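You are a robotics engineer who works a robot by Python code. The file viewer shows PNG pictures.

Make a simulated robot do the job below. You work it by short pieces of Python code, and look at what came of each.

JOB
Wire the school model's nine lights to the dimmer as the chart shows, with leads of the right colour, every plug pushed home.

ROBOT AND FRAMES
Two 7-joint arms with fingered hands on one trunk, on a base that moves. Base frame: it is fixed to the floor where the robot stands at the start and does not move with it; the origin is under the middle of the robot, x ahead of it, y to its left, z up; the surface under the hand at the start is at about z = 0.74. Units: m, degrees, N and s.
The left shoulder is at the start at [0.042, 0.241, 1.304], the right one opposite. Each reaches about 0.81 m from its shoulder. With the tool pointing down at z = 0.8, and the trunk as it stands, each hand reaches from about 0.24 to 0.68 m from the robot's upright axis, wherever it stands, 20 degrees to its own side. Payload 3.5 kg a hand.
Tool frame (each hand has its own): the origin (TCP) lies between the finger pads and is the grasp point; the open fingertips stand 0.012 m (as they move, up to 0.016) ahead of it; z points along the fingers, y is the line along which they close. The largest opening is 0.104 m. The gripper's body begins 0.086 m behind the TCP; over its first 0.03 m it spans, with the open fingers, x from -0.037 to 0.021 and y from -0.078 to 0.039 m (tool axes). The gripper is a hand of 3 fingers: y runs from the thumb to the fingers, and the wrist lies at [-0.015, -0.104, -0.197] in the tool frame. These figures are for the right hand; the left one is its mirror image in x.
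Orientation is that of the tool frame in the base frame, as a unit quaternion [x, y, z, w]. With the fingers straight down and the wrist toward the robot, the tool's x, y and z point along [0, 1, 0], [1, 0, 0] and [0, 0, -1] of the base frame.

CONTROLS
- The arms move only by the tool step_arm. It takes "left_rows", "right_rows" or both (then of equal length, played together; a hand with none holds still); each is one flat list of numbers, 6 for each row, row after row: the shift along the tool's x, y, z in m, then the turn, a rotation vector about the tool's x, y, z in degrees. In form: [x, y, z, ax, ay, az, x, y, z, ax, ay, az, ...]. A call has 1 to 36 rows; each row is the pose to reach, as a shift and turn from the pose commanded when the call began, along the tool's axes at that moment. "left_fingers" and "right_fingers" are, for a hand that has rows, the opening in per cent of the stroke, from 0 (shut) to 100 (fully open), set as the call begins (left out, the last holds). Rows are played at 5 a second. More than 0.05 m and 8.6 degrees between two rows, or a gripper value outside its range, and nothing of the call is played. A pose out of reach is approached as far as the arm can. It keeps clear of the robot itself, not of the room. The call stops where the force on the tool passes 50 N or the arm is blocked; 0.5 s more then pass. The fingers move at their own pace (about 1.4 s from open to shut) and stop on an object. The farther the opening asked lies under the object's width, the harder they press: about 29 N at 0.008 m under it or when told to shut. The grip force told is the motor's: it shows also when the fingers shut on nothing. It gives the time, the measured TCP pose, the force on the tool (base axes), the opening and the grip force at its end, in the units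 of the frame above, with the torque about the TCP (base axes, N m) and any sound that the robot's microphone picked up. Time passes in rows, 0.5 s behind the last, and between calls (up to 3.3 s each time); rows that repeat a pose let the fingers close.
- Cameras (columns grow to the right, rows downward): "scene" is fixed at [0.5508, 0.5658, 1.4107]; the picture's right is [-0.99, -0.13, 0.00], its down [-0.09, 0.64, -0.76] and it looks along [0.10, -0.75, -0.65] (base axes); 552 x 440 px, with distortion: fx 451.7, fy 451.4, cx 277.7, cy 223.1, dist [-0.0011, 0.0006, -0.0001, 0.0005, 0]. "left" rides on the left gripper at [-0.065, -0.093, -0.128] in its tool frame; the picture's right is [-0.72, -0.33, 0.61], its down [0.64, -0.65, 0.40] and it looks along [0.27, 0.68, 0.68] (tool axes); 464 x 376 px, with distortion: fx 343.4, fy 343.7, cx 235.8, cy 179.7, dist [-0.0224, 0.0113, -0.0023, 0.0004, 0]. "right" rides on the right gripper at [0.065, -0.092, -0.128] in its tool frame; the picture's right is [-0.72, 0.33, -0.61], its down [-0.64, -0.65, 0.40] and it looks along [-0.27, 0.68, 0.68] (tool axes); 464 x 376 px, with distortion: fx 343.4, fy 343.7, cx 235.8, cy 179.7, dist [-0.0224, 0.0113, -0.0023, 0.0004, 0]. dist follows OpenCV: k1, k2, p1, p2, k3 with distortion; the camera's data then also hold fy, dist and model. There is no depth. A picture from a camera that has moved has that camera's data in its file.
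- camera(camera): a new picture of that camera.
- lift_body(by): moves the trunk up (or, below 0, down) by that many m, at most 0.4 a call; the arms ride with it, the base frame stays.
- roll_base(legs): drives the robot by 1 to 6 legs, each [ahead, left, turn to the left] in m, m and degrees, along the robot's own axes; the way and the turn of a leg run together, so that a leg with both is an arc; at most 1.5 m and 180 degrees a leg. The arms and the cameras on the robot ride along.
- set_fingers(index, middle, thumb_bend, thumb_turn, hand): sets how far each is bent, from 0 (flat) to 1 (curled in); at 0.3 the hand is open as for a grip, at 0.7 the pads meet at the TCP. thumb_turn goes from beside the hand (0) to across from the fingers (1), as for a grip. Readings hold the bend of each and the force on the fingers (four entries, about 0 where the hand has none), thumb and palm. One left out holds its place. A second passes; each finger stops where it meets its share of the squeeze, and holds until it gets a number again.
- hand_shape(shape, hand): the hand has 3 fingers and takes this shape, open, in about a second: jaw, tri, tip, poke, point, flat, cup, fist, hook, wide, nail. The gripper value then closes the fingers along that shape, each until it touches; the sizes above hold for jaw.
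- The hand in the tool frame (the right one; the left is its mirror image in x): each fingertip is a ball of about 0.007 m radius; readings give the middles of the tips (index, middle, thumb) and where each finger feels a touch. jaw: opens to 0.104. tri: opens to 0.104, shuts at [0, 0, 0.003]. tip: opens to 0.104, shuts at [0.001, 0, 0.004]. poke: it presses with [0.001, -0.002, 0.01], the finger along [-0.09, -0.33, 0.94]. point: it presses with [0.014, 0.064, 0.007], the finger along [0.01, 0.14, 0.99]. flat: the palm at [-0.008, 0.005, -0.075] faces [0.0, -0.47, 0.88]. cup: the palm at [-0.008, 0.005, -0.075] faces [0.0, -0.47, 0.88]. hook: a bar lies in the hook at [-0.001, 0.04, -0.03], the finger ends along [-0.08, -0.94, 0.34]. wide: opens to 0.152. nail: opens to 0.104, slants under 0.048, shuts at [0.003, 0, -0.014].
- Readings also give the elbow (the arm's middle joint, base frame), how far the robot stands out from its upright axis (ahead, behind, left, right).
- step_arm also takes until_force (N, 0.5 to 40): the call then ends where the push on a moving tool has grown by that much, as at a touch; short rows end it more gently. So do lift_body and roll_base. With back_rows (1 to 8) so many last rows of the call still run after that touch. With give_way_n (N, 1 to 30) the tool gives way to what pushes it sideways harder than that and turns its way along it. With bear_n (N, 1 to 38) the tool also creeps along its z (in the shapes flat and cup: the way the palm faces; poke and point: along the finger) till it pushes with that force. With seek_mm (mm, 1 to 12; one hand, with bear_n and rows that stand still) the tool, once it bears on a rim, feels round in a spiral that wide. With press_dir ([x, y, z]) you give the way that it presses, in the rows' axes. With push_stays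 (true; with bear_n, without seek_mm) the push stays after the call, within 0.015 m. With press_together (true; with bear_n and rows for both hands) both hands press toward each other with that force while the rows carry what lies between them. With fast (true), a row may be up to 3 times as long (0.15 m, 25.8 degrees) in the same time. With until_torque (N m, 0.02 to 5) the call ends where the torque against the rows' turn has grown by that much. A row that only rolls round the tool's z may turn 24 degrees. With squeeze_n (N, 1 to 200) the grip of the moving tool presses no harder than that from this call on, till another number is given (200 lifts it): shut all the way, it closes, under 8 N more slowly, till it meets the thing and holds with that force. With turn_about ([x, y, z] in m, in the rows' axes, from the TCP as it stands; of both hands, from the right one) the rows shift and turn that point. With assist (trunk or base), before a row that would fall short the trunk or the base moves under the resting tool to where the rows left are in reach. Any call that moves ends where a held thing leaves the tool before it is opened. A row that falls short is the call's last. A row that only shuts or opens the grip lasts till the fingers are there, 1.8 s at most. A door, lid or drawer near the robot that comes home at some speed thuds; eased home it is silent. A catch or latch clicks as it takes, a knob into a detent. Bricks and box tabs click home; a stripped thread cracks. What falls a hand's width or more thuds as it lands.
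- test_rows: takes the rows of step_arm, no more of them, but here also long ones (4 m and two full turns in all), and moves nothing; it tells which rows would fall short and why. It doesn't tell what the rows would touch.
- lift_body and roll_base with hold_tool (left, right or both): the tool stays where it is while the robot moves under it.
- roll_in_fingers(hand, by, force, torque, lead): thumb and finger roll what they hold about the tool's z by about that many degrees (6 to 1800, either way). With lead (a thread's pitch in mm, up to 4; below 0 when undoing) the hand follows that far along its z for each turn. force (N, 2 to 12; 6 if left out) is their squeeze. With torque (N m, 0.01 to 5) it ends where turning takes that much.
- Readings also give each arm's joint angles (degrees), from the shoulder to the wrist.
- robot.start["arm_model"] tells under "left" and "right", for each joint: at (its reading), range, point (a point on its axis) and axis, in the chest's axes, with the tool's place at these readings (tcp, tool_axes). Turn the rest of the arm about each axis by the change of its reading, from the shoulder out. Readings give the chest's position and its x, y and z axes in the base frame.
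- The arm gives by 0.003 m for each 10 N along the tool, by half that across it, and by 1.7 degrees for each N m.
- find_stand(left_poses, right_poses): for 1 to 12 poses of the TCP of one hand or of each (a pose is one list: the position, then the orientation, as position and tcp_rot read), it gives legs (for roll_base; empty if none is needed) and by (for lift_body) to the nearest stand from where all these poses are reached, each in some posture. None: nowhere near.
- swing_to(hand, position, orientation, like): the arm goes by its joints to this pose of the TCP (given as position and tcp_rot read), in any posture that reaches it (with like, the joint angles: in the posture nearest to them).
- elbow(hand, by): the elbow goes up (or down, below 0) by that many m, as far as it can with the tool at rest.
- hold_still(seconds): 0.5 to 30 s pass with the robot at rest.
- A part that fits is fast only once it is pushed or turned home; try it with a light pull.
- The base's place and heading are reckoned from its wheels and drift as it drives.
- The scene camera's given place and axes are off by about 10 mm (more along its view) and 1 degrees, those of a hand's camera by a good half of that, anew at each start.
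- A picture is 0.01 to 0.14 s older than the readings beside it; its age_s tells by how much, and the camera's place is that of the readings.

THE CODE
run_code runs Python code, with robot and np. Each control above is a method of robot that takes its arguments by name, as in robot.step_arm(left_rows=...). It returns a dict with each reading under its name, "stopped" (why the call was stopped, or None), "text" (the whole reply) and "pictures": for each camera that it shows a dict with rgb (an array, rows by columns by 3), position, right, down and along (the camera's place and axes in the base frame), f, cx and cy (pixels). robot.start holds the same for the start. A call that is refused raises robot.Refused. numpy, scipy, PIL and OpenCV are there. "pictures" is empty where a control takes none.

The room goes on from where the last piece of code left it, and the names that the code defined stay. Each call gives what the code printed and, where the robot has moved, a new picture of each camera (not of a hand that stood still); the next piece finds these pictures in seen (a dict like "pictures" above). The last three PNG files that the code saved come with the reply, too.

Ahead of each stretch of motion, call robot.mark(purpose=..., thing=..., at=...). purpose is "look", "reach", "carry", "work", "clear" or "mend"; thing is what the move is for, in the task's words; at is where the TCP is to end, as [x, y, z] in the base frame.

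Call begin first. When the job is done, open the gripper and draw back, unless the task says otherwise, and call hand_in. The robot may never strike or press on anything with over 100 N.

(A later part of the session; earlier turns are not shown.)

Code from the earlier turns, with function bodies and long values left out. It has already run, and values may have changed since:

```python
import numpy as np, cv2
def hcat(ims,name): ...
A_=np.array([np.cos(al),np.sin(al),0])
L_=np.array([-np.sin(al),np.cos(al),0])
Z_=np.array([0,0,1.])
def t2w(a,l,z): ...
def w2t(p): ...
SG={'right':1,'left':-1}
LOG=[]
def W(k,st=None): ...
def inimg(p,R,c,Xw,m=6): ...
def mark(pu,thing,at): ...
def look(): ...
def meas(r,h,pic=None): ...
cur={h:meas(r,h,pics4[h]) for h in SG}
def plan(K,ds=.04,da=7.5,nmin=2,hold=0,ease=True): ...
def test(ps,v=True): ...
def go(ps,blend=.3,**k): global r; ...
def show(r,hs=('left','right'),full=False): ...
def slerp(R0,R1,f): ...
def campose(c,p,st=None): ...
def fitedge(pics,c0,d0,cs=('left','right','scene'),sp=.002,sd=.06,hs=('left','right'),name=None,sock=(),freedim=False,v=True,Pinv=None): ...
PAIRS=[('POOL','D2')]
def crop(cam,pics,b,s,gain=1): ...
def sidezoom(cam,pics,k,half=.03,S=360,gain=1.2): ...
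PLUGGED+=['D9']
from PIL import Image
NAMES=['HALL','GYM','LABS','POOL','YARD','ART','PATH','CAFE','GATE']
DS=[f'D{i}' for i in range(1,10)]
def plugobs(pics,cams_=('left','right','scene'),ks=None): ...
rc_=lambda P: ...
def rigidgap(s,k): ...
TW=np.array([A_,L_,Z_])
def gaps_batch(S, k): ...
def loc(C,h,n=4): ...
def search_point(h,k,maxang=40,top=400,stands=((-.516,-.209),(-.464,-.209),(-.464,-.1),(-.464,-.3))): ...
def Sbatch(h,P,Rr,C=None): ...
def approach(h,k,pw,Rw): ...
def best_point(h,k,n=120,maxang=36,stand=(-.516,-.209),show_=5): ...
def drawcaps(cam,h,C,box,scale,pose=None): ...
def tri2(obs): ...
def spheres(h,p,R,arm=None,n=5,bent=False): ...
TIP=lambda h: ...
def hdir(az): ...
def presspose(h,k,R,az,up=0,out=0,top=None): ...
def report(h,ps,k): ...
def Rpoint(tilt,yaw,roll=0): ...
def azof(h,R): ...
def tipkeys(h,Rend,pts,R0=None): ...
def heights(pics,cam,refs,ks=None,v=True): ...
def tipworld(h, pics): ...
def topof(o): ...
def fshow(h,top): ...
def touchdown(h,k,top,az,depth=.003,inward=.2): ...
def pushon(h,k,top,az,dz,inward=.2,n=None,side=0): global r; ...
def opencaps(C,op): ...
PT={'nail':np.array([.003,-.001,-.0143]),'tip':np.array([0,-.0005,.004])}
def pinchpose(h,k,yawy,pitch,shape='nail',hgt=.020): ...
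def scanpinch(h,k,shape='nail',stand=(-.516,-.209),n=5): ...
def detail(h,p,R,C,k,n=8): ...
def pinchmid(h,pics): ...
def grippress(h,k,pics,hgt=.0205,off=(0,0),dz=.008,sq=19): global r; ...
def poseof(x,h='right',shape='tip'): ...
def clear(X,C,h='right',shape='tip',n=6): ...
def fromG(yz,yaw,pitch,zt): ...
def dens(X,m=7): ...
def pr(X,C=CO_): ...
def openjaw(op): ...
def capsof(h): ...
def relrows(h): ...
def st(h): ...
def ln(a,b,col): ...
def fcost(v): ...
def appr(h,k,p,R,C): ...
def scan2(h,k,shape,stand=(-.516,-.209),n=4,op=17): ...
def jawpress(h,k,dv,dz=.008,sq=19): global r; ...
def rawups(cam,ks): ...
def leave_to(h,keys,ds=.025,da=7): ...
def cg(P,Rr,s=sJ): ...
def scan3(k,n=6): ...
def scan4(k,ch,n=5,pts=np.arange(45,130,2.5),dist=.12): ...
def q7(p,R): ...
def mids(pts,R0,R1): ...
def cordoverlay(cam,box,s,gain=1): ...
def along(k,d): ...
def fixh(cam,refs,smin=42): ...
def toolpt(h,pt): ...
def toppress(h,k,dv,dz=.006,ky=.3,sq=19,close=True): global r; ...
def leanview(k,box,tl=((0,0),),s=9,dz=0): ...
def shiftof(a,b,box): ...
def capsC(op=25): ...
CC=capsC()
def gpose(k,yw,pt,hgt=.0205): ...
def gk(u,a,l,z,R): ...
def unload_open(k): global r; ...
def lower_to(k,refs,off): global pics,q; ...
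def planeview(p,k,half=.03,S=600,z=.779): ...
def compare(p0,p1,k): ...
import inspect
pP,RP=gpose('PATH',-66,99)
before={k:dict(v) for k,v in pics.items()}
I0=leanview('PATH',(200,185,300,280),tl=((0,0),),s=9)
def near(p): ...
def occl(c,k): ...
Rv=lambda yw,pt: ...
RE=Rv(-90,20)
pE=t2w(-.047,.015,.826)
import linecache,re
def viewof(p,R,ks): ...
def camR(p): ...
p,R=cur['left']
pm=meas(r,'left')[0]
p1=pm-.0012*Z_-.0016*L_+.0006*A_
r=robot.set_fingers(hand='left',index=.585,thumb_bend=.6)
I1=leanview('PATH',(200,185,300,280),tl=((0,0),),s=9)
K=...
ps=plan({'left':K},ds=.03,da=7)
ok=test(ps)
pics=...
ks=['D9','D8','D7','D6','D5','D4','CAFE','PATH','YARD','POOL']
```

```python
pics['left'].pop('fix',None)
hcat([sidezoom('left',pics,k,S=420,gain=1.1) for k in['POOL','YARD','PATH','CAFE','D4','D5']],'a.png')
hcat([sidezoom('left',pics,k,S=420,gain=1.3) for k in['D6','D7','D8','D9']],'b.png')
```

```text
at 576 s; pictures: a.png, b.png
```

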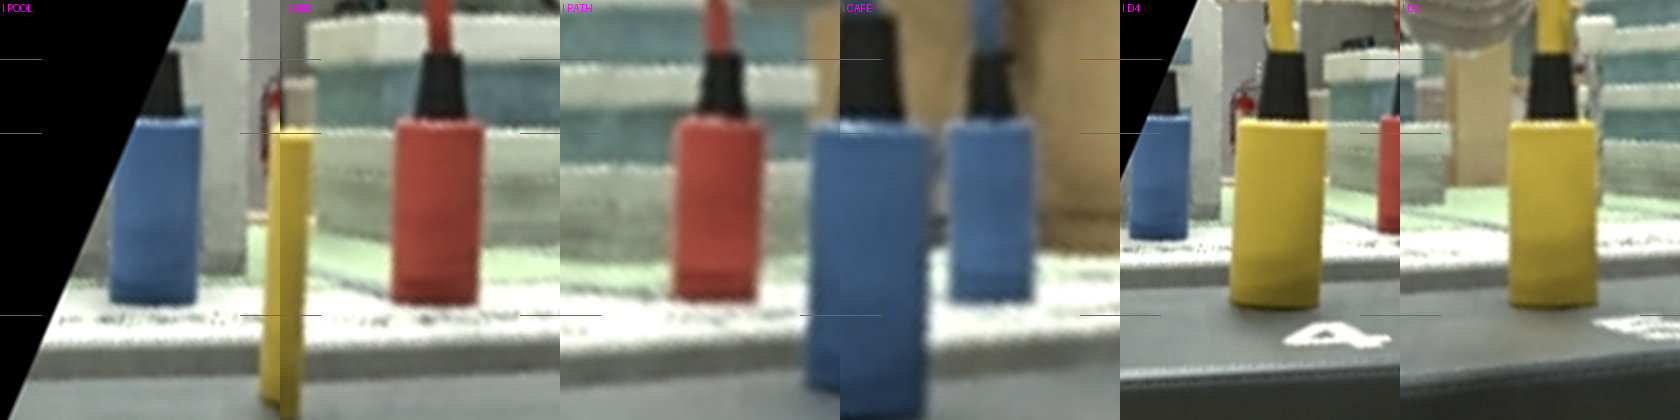

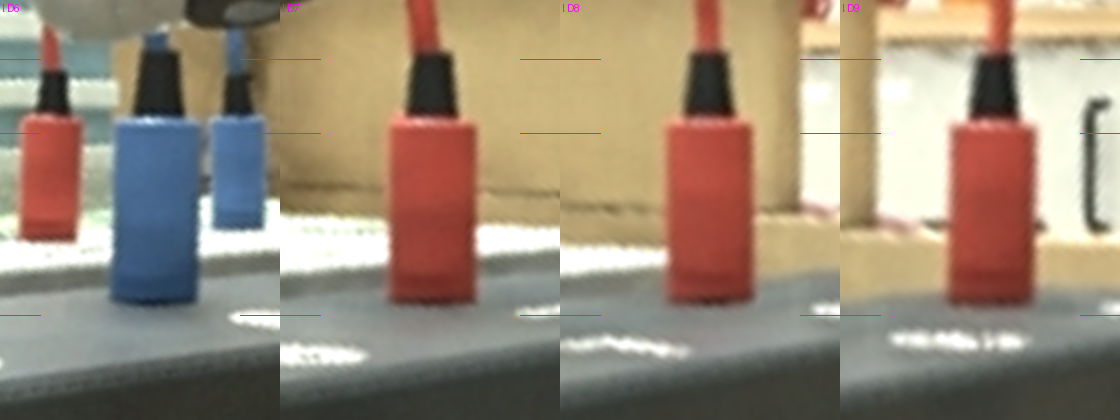

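```python
for h in SG:
    if np.linalg.norm(cur[h][0]-meas(r,h)[0])>.004: cur[h]=meas(r,h)
print({h:(w2t(cur[h][0]).round(3),(TW@cur[h][1]).round(2).tolist()) for h in SG})
pL=t2w(-.125,.05,.91); RL=Rv(-88,32); pR=t2w(-.10,-.35,.935); RR=cur['right'][1]
ps=plan({'left':[(.4,t2w(-.085,.025,.855),slerp(RE,RL,.35)),(1,pL,RL)],'right':[(1,pR,RR)]},ds=.022,da=5)
ok=test(ps)
CO=openjaw(100) if openjaw(100)[0,1]<.08 else openjaw(1.0)
print(CO[[0,6]].round(3))
for h in SG: print(h,[detail(h,p,R,CO,'none')[0] for p,R in [cur[h]]+ps[h]])
```

```text
{'right': (array([ 0.006, -0.34 ,  0.897]), [[0.27, 0.85, 0.46], [0.43, -0.53, 0.73], [0.86, 0.0, -0.5]]), 'left': (array([-0.047,  0.015,  0.827]), [[0.34, 0.0, 0.94], [0.0, -1.0, 0.0], [0.94, -0.0, -0.34]])}
7 rows: left hand would fall short: row 6, 7 (row 6: joint 4 at its end (1 is at the shoulder); short by 0.011 m and 1.0 degrees; the last pose is in reach with the trunk moved by 0.05 m; with assist the robot looks for a place from which the rows are in reach)
right hand would fall short: row 6, 7 (row 6: joint 4 at its end (1 is at the shoulder); short by 0.016 m and 0.0 degrees; the last pose is in reach with the trunk moved by 0.05 m; with assist the robot looks for a place from which the rows are in reach)
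left fingertips at the last pose, as now bent (base frame): [[0.564, -0.166, 0.904], [0.573, -0.163, 0.918], [0.568, -0.121, 0.904]]
right fingertips at the last pose, as now bent (base frame): [[0.562, -0.553, 0.939], [0.557, -0.559, 0.924], [0.522, -0.524, 0.934]]
[[ 0.006  0.06   0.004  0.007  0.062 -0.008  0.008]
 [ 0.    -0.06   0.003  0.    -0.062 -0.012  0.008]]
right [(0.0494, 'b13', 0), (0.06, 'b13', 0), (0.0761, 'b13', 0), (0.0954, 'b13', 0), (0.1132, 'b10', 5), (0.1192, 'b10', 5), (0.1243, 'b10', 5), (0.1277, 'b10', 5)]
left [(0.0333, 'cCAFE', 5), (0.0421, 'b0', 0), (0.0562, 'b0', 0), (0.0746, 'b0', 0), (0.0946, 'b0', 0), (0.1089, 'cLABS', 5), (0.12, 'cLABS', 5), (0.1272, 'cLABS', 5)]
at 576 s; pictures: scene
```

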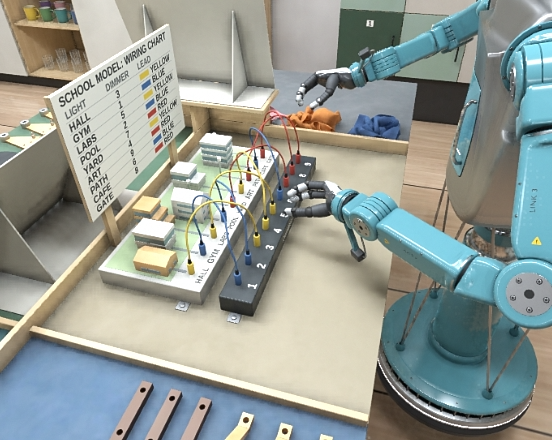

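```python
pL=t2w(-.105,.075,.895); RL=Rv(-88,25); pR=t2w(-.06,-.375,.93)
ps=plan({'left':[(.4,t2w(-.08,.035,.85),slerp(RE,RL,.35)),(1,pL,RL)],'right':[(1,pR,RR)]},ds=.02,da=5,nmin=7)
ok=test(ps)
for h in SG: print(h,[detail(h,p,R,CO,'none')[0] for p,R in ps[h]])
if ok:
    mark('clear','open both hands and draw back from the wired model',pL)
    go(ps,left_fingers=100,right_fingers=100); show(r)
    q,pics=look()
    S=np.asarray(pics['scene']['rgb']); Image.fromarray(S[90:330,90:340]).resize((1500,1440),Image.BICUBIC).save('a.png')
```

```text
7 rows: every row is in reach
right [(0.0563, 'b13', 0), (0.0667, 'b13', 0), (0.0792, 'b13', 0), (0.0925, 'b13', 0), (0.1046, 'b14', 0), (0.1141, 'b14', 0), (0.1203, 'b14', 0)]
left [(0.0409, 'b0', 0), (0.0527, 'b0', 0), (0.0674, 'b0', 0), (0.0816, 'cLABS', 5), (0.091, 'cLABS', 5), (0.0985, 'cLABS', 5), (0.1009, 'cART', 5)]
t 577.8 stopped None []
  left tcp [-0.1056  0.0747  0.8956] cur [-0.1052  0.0749  0.8952] F [0.1, -0.3, -0.1] T [0.0, -0.03, 0.03] w 0.0963 g 0.0 ff [0.0, 0.0, 0.0, 0.1, 0.1, 0.0]
      tips [-0.0059, 0.0552, 0.0042] [-0.0004, -0.0593, 0.0001] touch None
  right tcp [-0.0592 -0.3749  0.931 ] cur [-0.0598 -0.375   0.9303] F [-0.5, 0.3, 0.7] T [-0.04, 0.01, 0.02] w 0.103 g 0.0 ff [0.0, 0.0, 0.0, 0.1, 0.1, 0.1]
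      tips [0.0059, 0.0554, 0.0043] [0.0006, -0.0603, 0.002] touch None
at 578 s; pictures: scene, right, left, a.png
```

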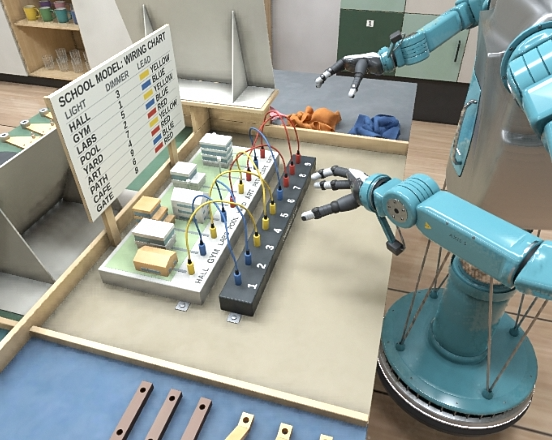

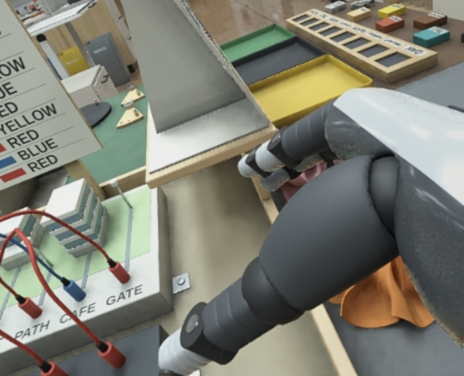

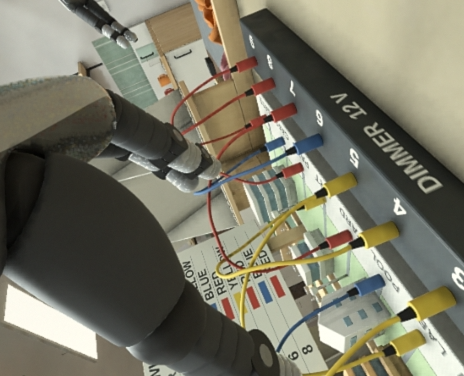

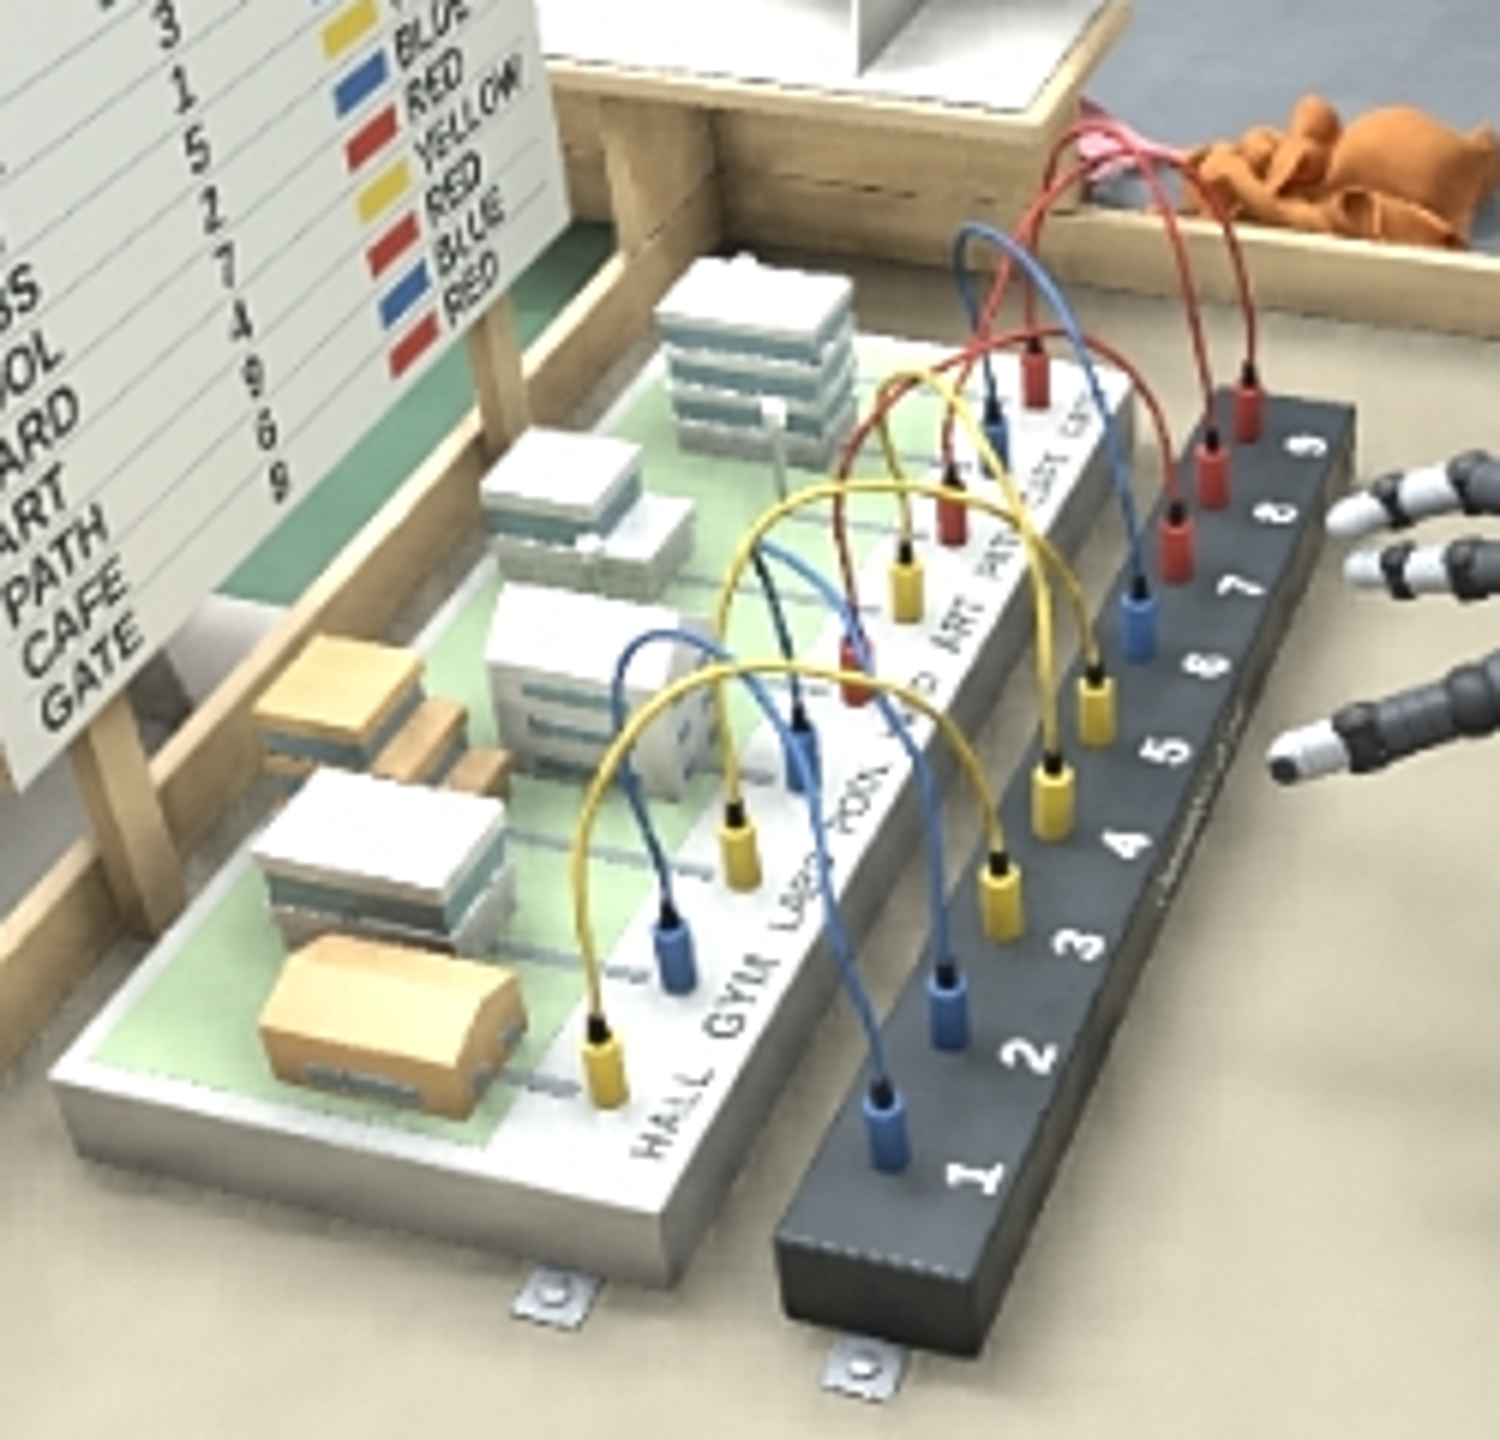

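```python
try:
    O=heights(pics,'scene',list(PLUGGED),list(PLUGGED))
except Exception as e: print('fit',e)
A=np.asarray(robot.start['pictures']['scene']['rgb']); B=np.asarray(pics['scene']['rgb'])
hcat([Image.fromarray(x).resize((938,748),Image.BICUBIC) for x in(A,B)],'a.png')
Image.fromarray(B[15:235,35:190]).resize((930,1320),Image.BICUBIC).save('b.png')
print(PAIRS)
```

```text
fit operands could not be broadcast together with shapes (1,0) (3,) 
[('POOL', 'D2'), ('LABS', 'D5'), ('GYM', 'D1'), ('HALL', 'D3'), ('YARD', 'D7'), ('ART', 'D4'), ('PATH', 'D9'), ('CAFE', 'D6'), ('GATE', 'D8')]
at 578 s; pictures: a.png, b.png
```

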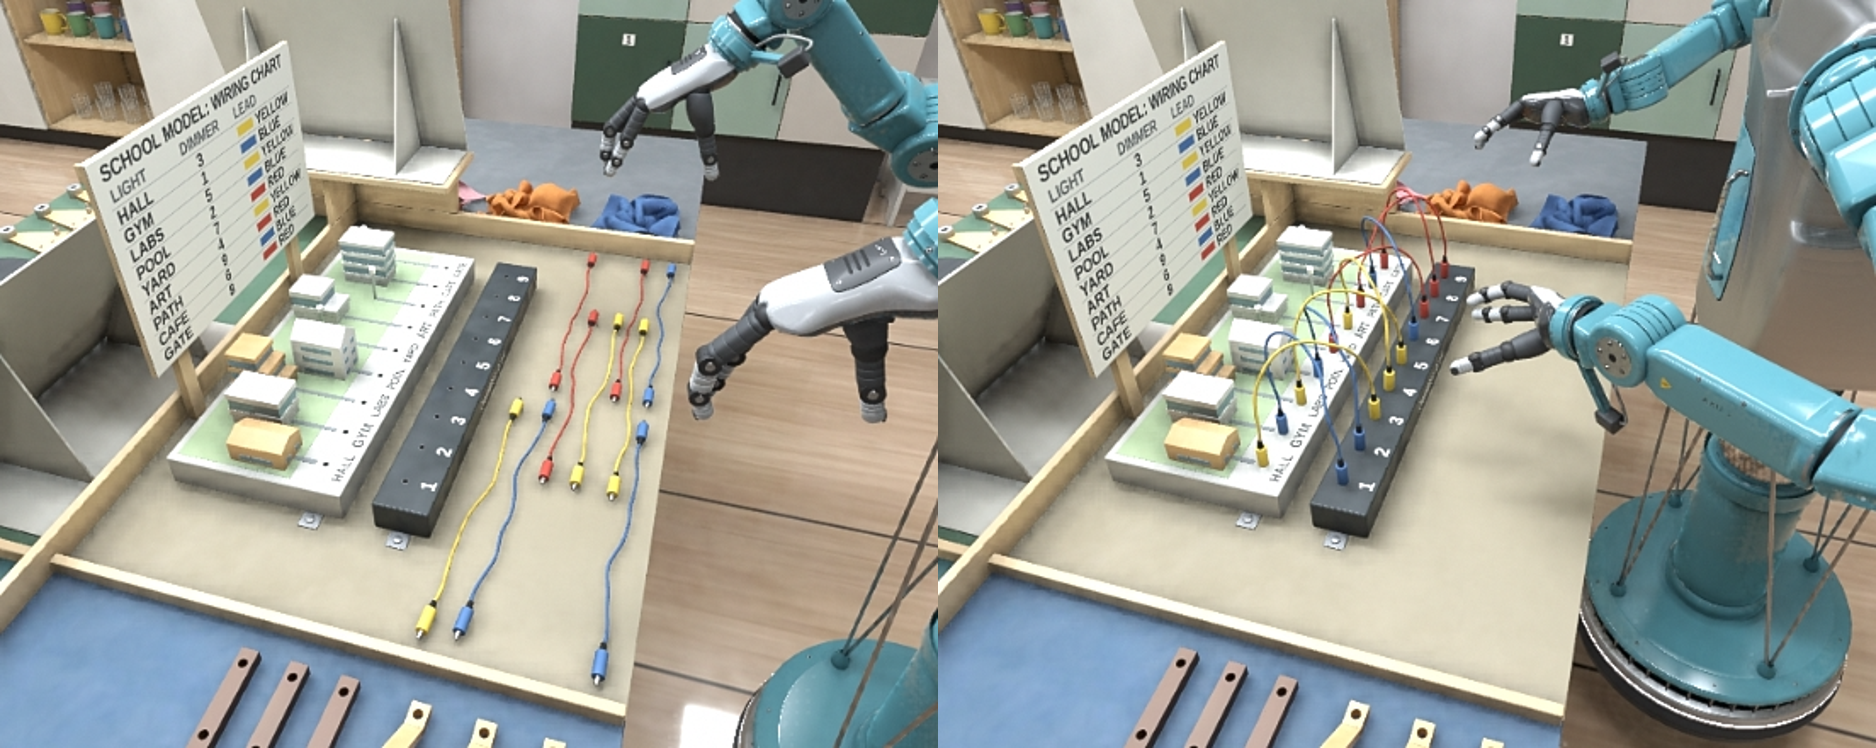

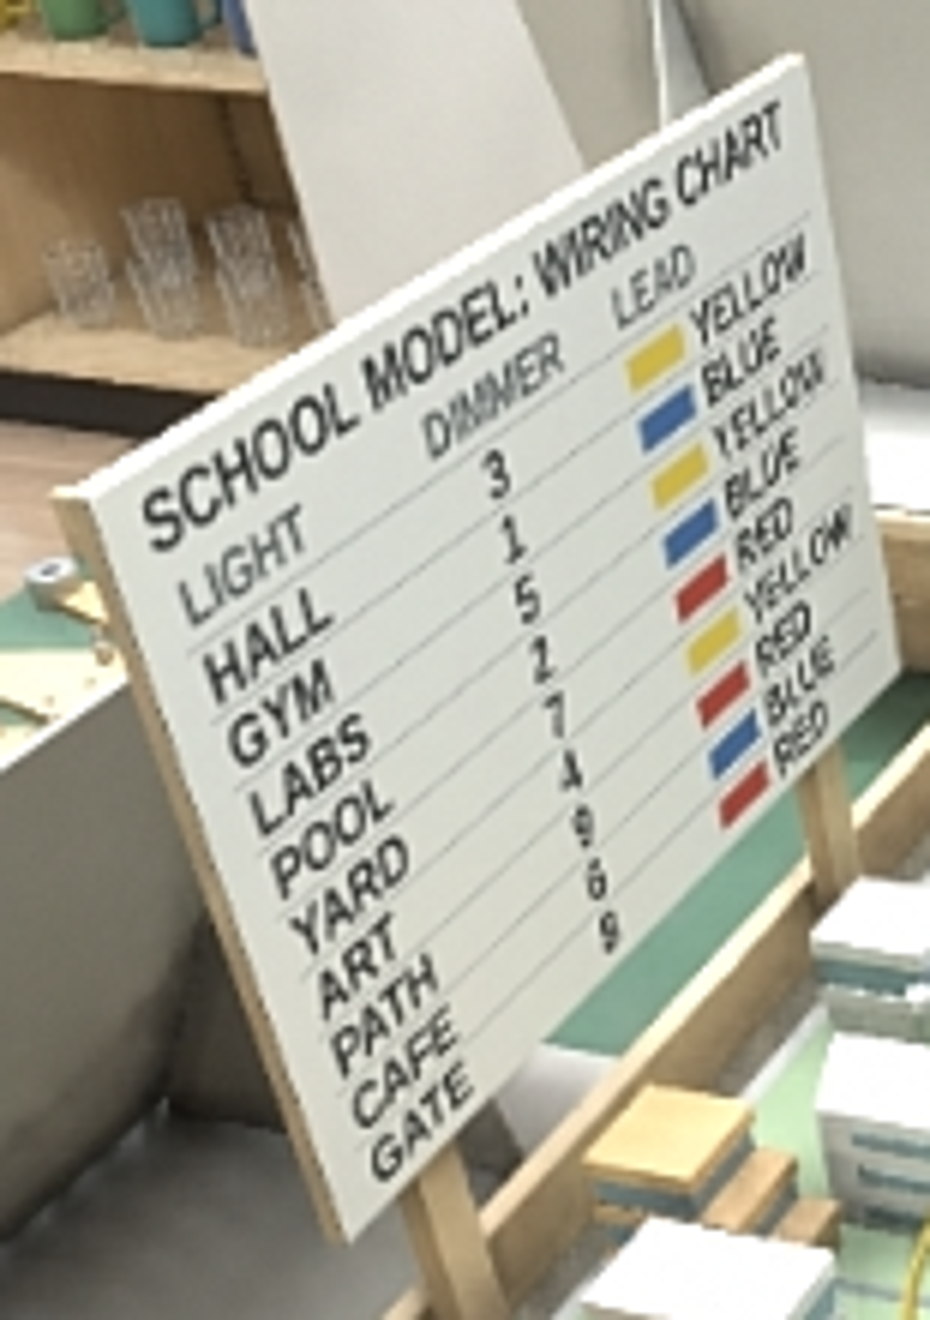

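```python
import traceback
try:
    c,d=fitedge(pics,W('HALL')+.0131*Z_,-Z_,cs=('scene',),sd=.05,v=False); print(c,d,fitedge.score)
except Exception: traceback.print_exc(file=__import__('sys').stdout)
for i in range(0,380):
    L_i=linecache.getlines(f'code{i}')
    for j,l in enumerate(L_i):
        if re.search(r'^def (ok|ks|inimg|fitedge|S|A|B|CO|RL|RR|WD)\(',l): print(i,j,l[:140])
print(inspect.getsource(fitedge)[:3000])
```

```text
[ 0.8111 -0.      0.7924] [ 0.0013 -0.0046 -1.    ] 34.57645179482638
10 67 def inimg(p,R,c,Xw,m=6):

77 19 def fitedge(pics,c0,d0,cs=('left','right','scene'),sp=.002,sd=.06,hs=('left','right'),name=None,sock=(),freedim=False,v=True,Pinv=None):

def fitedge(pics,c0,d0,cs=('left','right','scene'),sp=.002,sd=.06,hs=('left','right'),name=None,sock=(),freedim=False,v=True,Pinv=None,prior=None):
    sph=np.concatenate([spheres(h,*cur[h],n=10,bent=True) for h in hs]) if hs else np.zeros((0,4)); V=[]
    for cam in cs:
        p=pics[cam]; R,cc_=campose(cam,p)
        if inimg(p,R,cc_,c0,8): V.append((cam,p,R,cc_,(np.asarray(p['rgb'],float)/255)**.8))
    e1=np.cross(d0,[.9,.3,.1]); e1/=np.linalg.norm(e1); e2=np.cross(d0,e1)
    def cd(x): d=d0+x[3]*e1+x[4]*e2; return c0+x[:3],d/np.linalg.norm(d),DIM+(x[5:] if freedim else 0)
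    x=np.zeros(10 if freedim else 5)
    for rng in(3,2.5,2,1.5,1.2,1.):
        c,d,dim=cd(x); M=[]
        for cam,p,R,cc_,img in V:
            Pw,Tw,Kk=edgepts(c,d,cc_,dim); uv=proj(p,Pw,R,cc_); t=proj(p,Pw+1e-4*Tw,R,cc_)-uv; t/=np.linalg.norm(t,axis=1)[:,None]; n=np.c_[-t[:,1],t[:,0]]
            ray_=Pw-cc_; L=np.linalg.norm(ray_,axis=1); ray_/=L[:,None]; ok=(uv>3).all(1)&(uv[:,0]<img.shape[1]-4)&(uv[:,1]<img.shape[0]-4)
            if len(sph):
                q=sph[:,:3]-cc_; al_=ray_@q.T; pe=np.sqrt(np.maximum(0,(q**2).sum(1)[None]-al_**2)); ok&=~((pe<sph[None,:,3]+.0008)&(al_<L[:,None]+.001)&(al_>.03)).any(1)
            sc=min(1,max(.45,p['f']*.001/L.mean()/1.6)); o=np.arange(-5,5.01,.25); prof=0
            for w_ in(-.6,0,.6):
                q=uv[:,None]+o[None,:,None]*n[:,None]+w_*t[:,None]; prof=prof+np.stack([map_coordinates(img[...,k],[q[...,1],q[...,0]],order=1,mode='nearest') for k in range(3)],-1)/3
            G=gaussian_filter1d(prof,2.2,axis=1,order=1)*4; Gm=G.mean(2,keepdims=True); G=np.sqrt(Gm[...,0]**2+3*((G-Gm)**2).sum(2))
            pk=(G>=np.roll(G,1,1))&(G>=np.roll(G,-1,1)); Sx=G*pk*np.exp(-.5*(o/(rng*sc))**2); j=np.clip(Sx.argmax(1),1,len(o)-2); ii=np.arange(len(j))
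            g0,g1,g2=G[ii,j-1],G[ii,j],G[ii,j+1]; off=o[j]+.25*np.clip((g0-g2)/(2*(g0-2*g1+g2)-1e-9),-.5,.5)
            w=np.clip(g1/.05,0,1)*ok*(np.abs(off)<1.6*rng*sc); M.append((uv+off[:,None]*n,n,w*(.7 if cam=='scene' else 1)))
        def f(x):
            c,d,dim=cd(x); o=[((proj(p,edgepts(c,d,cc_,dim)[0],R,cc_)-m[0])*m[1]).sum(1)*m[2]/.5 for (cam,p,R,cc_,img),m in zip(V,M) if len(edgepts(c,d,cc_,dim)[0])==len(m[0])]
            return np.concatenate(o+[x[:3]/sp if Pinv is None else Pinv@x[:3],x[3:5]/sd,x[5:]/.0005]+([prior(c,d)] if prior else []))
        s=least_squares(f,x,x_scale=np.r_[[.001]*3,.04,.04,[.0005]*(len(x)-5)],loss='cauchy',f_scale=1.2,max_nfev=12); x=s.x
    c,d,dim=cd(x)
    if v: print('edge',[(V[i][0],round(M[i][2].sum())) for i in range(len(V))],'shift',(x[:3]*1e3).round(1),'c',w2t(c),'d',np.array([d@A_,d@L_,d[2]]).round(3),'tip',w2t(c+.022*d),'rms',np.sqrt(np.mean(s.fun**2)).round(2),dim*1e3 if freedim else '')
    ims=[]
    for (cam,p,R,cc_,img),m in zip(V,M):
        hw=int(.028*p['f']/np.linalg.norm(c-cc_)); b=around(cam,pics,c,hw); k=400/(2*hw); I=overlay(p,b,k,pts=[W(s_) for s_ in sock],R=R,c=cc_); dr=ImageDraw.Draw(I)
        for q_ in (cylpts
at 578 s; pictures: none, as the robot has not moved
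```

```python
def meas_plugs(cam,names):
    p=pics[cam]; p.pop('fix',None); Rc,cc_=campose(cam,p); out={}
    for k in names:
        c0=W(k)+.0131*Z_
        if not inimg(p,Rc,cc_,c0,14): continue
        v=c0-cc_; v/=np.linalg.norm(v); e1=np.cross(v,Z_); e1/=np.linalg.norm(e1); e2=np.cross(v,e1); P_=np.array([v/.0002,e1/.003,e2/.003]); c,d=c0,-Z_
        try:
            for i in range(2): c,d=fitedge(pics,c,d,cs=(cam,),sd=.05,Pinv=P_,v=False,hs=())
        except Exception as e: print(k,'failed',repr(e)); continue
        dd=c-c0; out[k]=(round(fitedge.score),round(dd@e1*1e3,1),round((dd@e2)/e2[2]*1e3,1),round(np.degrees(np.arccos(-d[2])),1))
    return out
for cam in('scene','left'):
    print(cam,'(score, sideways mm, up mm, lean deg)')
    for k,v in meas_plugs(cam,NAMES+DS).items(): print('  ',k,*v)
```

```text
scene (score, sideways mm, up mm, lean deg)
   HALL 34 0.1 0.8 0.3
   GYM 37 -0.2 0.4 0.5
   LABS 32 -0.0 0.3 2.5
   POOL 35 0.6 0.6 5.1
   YARD 35 0.8 0.3 1.6
   ART 32 0.9 0.5 3.9
   PATH 37 0.0 0.8 1.4
   CAFE 33 -0.7 -0.7 0.7
   GATE 37 0.1 1.6 2.6
   D1 40 -0.2 -0.9 1.7
   D2 39 0.5 -0.5 1.2
   D3 37 -0.0 1.1 1.5
   D4 34 0.5 1.8 4.5
   D5 37 -0.3 1.7 1.7
   D6 36 0.1 1.0 8.5
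   D7 33 -0.4 1.4 2.4
   D8 33 -0.4 1.8 8.8
   D9 34 0.4 0.7 1.4
left (score, sideways mm, up mm, lean deg)
D9 failed ValueError('could not broadcast input array from shape (5,) into shape (68,)')
   LABS 58 0.4 2.5 0.7
   POOL 58 1.1 2.3 2.5
   YARD 53 1.2 2.1 2.8
   ART 40 1.5 1.9 3.2
   PATH 56 1.4 2.4 9.1
   CAFE 54 0.5 2.3 4.1
   GATE 42 0.5 3.2 2.9
   D3 56 0.5 2.1 1.1
   D4 59 1.3 2.1 3.3
   D5 59 0.4 2.2 1.0
   D6 53 1.0 2.3 5.0
   D7 55 0.7 1.8 11.9
   D8 52 0.4 2.5 3.7
at 578 s; pictures: none, as the robot has not moved
```

```python
for k,v in meas_plugs('right',['GATE','CAFE','PATH','D9','D8']).items(): print('  ',k,*v)
hcat([sidezoom('left',pics,k,S=480,gain=1.3) for k in['PATH','CAFE','GATE']]+[sidezoom('right',pics,k,S=480,gain=1.2) for k in['PATH','CAFE','GATE']],'a.png')
crop('left',pics,(225,45,335,195),9).save('b.png')
low=[x for x in LOG if x.get('pictures') and 'left' in x['pictures']]
print(len(low),[round(x['t']) for x in low[-40:]])
```

```text
GATE 54 0.8 0.9 1.7
   CAFE 53 0.8 -0.1 1.1
   PATH 54 1.4 -0.6 4.1
   D9 59 1.0 -0.2 1.7
0 []
at 578 s; pictures: a.png, b.png
```

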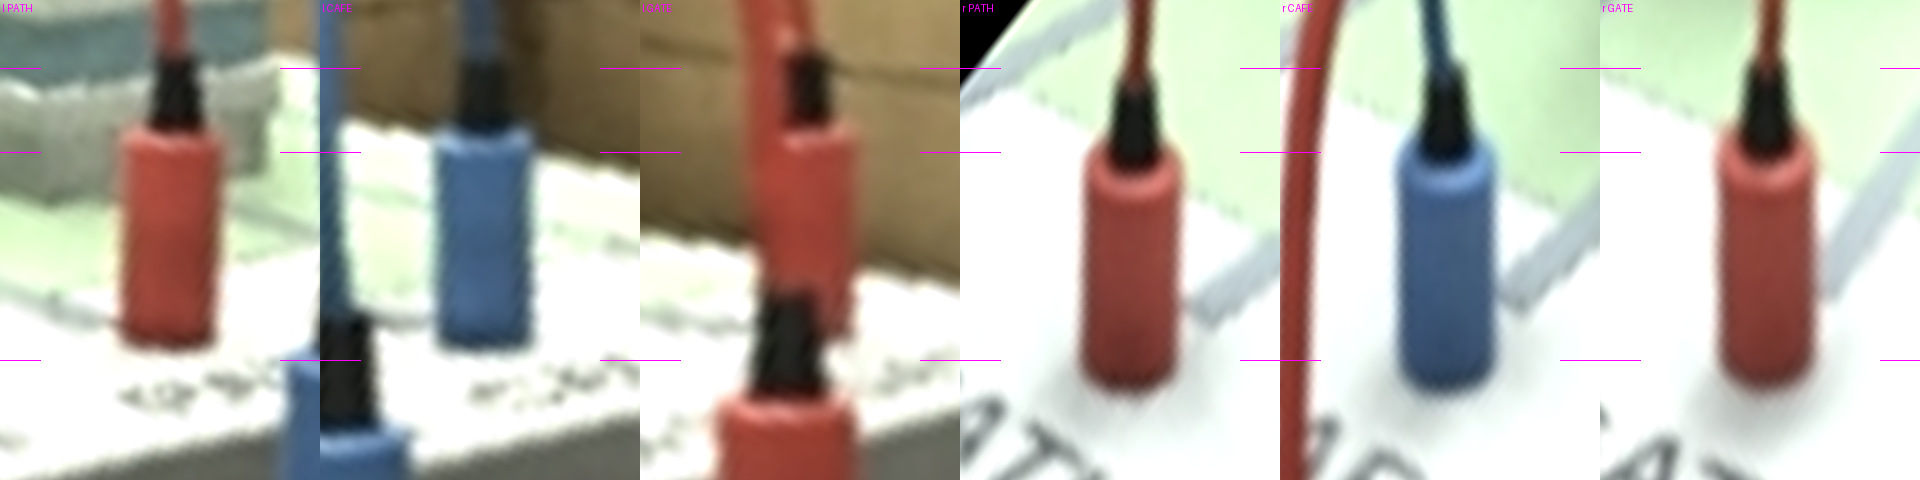

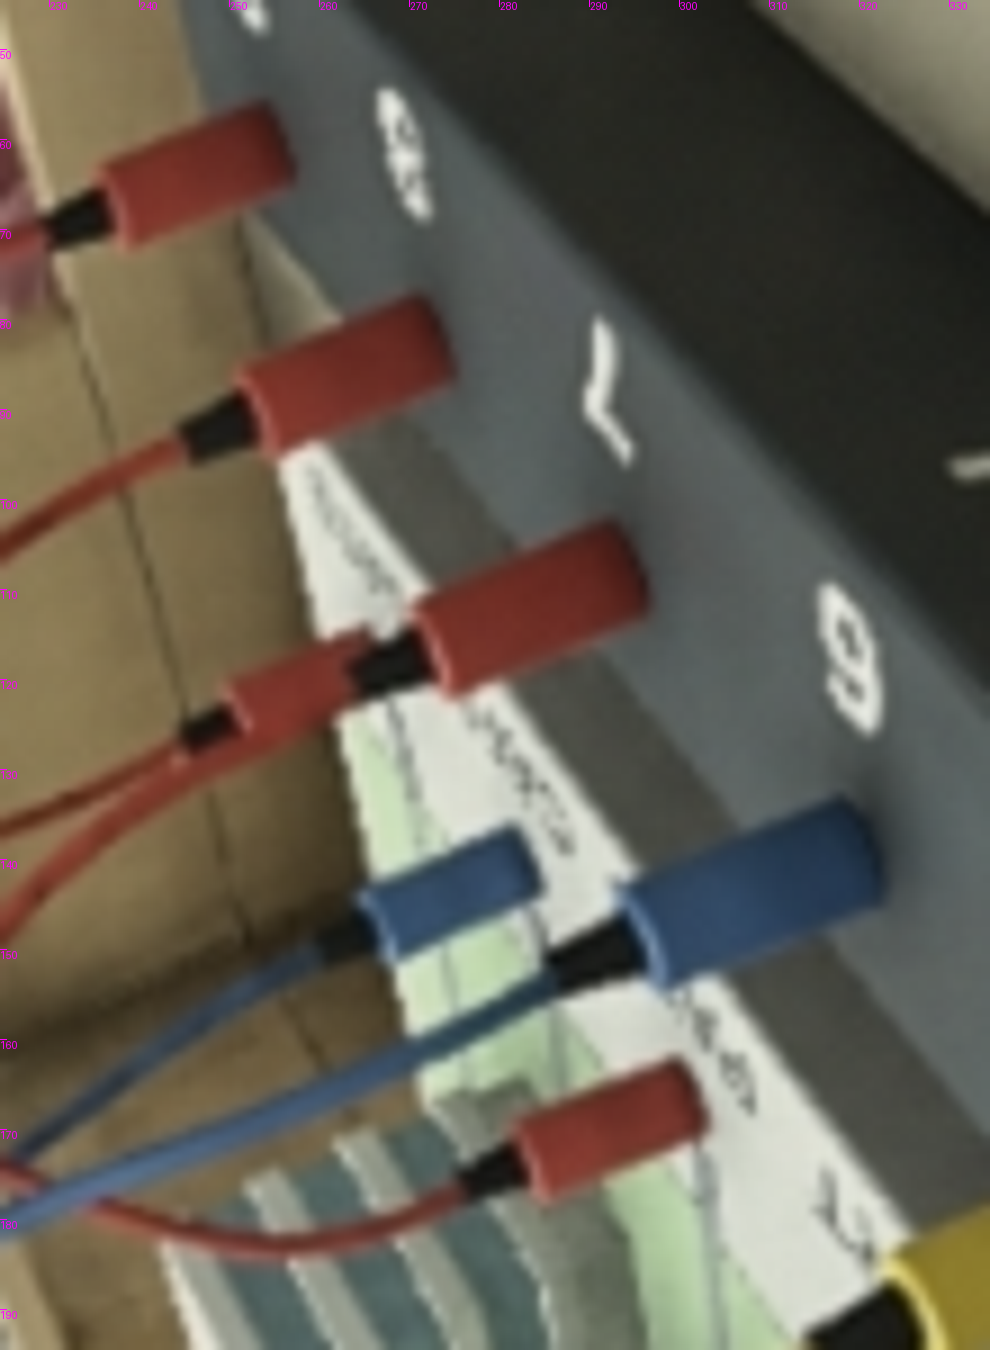

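```python
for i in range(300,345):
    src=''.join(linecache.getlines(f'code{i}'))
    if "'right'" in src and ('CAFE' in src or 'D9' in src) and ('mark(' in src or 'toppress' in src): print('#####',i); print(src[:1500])
for x in LOG:
    if 472<x['t']<495:
        p,R=meas(x,'right'); print(round(x['t'],1),w2t(p).round(3),(TW@R).T.round(2).tolist(),x['right_width'],x['right_fingertips'])
```

```text
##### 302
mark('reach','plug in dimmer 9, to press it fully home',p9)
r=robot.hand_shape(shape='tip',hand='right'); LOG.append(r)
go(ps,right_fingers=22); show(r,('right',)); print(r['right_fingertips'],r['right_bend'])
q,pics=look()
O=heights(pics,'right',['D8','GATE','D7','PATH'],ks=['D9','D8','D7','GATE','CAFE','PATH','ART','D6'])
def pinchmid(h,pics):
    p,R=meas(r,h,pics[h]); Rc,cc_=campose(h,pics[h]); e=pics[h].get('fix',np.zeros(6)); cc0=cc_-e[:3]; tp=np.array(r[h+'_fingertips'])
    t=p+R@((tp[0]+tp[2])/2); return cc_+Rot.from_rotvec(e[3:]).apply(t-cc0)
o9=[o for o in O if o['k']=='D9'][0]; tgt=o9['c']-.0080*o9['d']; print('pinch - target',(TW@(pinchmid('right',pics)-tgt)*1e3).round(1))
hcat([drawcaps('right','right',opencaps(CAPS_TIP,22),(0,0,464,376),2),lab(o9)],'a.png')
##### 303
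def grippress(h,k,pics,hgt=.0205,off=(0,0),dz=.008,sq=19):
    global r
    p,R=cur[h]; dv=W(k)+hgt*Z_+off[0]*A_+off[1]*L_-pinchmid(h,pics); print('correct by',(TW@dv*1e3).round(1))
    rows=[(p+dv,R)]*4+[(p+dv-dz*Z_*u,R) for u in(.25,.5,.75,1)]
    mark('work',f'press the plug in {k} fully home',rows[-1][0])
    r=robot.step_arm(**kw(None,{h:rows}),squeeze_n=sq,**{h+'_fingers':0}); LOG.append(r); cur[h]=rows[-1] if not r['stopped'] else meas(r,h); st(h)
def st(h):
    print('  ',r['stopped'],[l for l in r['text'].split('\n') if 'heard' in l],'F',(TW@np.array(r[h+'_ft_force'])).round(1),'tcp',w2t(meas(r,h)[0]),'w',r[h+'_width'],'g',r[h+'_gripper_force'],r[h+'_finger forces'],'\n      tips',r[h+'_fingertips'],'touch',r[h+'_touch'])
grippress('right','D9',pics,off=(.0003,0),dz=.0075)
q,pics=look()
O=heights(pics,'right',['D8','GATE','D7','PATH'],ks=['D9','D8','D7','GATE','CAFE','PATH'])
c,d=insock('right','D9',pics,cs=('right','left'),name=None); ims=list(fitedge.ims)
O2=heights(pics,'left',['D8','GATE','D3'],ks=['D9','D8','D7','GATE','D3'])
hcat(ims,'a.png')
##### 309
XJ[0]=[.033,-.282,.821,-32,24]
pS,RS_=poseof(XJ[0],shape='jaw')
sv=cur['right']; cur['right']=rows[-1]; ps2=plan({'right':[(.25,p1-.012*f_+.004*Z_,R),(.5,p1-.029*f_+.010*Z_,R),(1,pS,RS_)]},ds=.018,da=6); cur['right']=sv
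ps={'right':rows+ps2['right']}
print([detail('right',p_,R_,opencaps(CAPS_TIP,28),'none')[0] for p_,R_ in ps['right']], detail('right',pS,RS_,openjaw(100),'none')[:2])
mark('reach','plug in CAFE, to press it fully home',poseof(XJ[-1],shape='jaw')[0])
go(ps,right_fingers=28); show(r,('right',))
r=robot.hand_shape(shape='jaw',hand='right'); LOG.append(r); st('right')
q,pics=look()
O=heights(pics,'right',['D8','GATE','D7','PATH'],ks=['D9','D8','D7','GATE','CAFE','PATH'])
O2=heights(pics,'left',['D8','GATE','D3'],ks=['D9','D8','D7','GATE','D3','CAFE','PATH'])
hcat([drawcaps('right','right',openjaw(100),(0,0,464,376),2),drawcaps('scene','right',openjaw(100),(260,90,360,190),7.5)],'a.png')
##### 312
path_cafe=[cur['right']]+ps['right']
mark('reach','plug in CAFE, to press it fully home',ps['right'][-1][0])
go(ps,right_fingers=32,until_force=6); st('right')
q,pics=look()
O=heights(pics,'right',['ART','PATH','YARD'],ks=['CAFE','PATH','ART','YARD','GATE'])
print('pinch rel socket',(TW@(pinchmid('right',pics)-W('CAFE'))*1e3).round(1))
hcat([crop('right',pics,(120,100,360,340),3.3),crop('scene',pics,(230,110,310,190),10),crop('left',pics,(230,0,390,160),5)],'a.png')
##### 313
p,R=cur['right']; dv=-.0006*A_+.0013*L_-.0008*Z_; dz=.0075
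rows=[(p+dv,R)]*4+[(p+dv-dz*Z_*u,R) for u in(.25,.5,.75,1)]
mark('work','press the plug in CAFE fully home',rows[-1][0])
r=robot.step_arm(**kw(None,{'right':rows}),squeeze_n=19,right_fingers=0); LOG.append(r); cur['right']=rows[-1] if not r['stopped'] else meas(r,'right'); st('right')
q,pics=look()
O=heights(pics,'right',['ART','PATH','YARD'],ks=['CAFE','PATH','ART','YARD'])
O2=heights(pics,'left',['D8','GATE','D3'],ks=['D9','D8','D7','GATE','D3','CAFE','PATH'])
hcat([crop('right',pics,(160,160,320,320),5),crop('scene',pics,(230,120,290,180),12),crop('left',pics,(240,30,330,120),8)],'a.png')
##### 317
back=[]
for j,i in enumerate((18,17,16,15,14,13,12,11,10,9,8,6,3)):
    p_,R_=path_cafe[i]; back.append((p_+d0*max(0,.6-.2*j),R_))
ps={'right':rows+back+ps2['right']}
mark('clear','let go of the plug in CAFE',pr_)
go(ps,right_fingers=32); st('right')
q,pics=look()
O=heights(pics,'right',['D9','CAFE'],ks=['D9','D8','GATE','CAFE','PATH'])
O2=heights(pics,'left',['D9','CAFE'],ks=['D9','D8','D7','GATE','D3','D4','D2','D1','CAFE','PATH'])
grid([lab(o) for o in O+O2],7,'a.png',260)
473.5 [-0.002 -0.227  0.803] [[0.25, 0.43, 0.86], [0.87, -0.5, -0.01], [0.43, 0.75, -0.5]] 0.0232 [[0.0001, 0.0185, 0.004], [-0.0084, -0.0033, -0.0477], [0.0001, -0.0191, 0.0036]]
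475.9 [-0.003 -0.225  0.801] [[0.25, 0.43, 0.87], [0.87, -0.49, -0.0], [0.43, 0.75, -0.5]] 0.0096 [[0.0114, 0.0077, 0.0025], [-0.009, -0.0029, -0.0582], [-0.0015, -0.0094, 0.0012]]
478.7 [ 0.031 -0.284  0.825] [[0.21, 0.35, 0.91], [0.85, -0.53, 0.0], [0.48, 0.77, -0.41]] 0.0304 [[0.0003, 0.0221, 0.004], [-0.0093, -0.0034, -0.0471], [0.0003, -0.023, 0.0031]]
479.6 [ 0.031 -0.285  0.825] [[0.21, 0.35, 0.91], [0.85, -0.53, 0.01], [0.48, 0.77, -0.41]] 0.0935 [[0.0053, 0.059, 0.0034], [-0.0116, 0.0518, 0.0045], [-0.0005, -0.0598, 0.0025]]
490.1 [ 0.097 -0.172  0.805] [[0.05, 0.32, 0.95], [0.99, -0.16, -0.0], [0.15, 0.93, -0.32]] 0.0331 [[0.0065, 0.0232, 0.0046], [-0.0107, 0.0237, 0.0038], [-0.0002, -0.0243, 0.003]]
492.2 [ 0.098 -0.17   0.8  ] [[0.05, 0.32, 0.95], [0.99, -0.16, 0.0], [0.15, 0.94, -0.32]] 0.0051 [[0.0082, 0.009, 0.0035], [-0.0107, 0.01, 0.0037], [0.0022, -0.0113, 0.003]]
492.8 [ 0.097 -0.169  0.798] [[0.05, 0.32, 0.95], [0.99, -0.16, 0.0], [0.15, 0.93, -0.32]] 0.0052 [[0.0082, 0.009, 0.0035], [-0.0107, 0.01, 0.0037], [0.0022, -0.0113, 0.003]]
at 578 s; pictures: none, as the robot has not moved
```

```python
print(PT)
CJ=openjaw(32)
for yw in(-10,-18,-25,-32,-40):
    for pt in(18,24,30):
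        p,R=pinchpose('right','GATE',yw,pt,'jaw',.0205)
        print(yw,pt,w2t(p).round(3),detail('right',p,R,CJ,'GATE')[:5])
print(CJ.round(3))
```

```text
{'nail': array([ 0.003 , -0.001 , -0.0143]), 'tip': array([ 0.    , -0.0005,  0.004 ]), 'jaw': array([-0.002 , -0.0005,  0.0035])}
-10 18 [ 0.097 -0.227  0.803] [(0.0053, 'b1', 5), (0.0076, 'b10', 12), (0.0112, 'GATE', 5), (0.0116, 'b13', 10), (0.0172, 'cGATE', 0)]
-10 24 [ 0.097 -0.226  0.803] [(0.0041, 'b13', 10), (0.0056, 'b1', 5), (0.0113, 'GATE', 5), (0.0174, 'cGATE', 0), (0.0249, 'b14', 10)]
-10 30 [ 0.097 -0.226  0.803] [(-0.0026, 'b13', 10), (0.006, 'b1', 5), (0.0115, 'GATE', 5), (0.0177, 'cGATE', 0), (0.02, 'b14', 10)]
-18 18 [ 0.097 -0.226  0.803] [(0.0053, 'b1', 5), (0.0112, 'GATE', 5), (0.0134, 'b10', 12), (0.0168, 'b13', 10), (0.0172, 'cGATE', 0)]
-18 24 [ 0.097 -0.226  0.803] [(0.0056, 'b1', 5), (0.0101, 'b13', 10), (0.0113, 'GATE', 5), (0.0174, 'cGATE', 0), (0.0297, 'b14', 10)]
-18 30 [ 0.097 -0.226  0.803] [(0.0042, 'b13', 10), (0.006, 'b1', 5), (0.0115, 'GATE', 5), (0.0177, 'cGATE', 0), (0.0246, 'b14', 10)]
-25 18 [ 0.096 -0.226  0.803] [(0.0053, 'b1', 5), (0.0112, 'GATE', 5), (0.0172, 'cGATE', 0), (0.0227, 'b13', 2), (0.0245, 'b10', 12)]
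-25 24 [ 0.096 -0.226  0.803] [(0.0056, 'b1', 5), (0.0113, 'GATE', 5), (0.0165, 'b13', 2), (0.0174, 'cGATE', 0), (0.0285, 'D9', 8)]
-25 30 [ 0.097 -0.226  0.803] [(0.006, 'b1', 5), (0.011, 'b13', 2), (0.0115, 'GATE', 5), (0.0177, 'cGATE', 0), (0.0296, 'cPATH', 8)]
-32 18 [ 0.096 -0.226  0.803] [(0.0053, 'b1', 5), (0.0112, 'GATE', 5), (0.0172, 'cGATE', 0), (0.023, 'D9', 8), (0.0247, 'cPATH', 8)]
-32 24 [ 0.096 -0.226  0.803] [(0.0056, 'b1', 5), (0.0113, 'GATE', 5), (0.0174, 'cGATE', 0), (0.0222, 'b13', 2), (0.0244, 'cPATH', 8)]
-32 30 [ 0.096 -0.226  0.803] [(0.006, 'b1', 5), (0.0115, 'GATE', 5), (0.0174, 'b13', 2), (0.0177, 'cGATE', 0), (0.0237, 'cPATH', 8)]
-40 18 [ 0.096 -0.226  0.803] [(0.0053, 'b1', 5), (0.0112, 'GATE', 5), (0.0169, 'cPATH', 8), (0.0171, 'D9', 8), (0.0172, 'cGATE', 0)]
-40 24 [ 0.096 -0.226  0.803] [(0.0056, 'b1', 5), (0.0113, 'GATE', 5), (0.0163, 'cPATH', 8), (0.0174, 'cGATE', 0), (0.0195, 'D9', 8)]
-40 30 [ 0.096 -0.226  0.803] [(0.006, 'b1', 5), (0.0115, 'GATE', 5), (0.0154, 'cPATH', 8), (0.0177, 'cGATE', 0), (0.0228, 'D9', 8)]
[[ 0.006  0.025  0.004  0.007  0.032 -0.008  0.008]
 [ 0.007  0.032 -0.008  0.009  0.04  -0.033  0.008]
 [ 0.009  0.04  -0.033  0.012  0.03  -0.075  0.009]
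 [-0.014  0.03  -0.075 -0.012  0.04  -0.033  0.009]
 [-0.012  0.04  -0.033 -0.012  0.032 -0.008  0.008]
 [-0.012  0.032 -0.008 -0.011  0.025  0.004  0.008]
 [ 0.    -0.025  0.003  0.    -0.032 -0.012  0.008]
 [ 0.    -0.032 -0.012  0.002 -0.041 -0.04   0.01 ]
 [ 0.002 -0.041 -0.04   0.005 -0.04  -0.085  0.015]
 [-0.012  0.022 -0.08  -0.012 -0.05  -0.125  0.017]
 [ 0.008  0.022 -0.08   0.008 -0.05  -0.125  0.017]
 [-0.015 -0.068 -0.149 -0.015 -0.074 -0.157  0.04 ]
 [-0.015 -0.104 -0.197 -0.015 -0.104 -0.197  0.052]
 [ 0.066 -0.093 -0.13   0.04  -0.085 -0.15   0.022]]
at 578 s; pictures: none, as the robot has not moved
```

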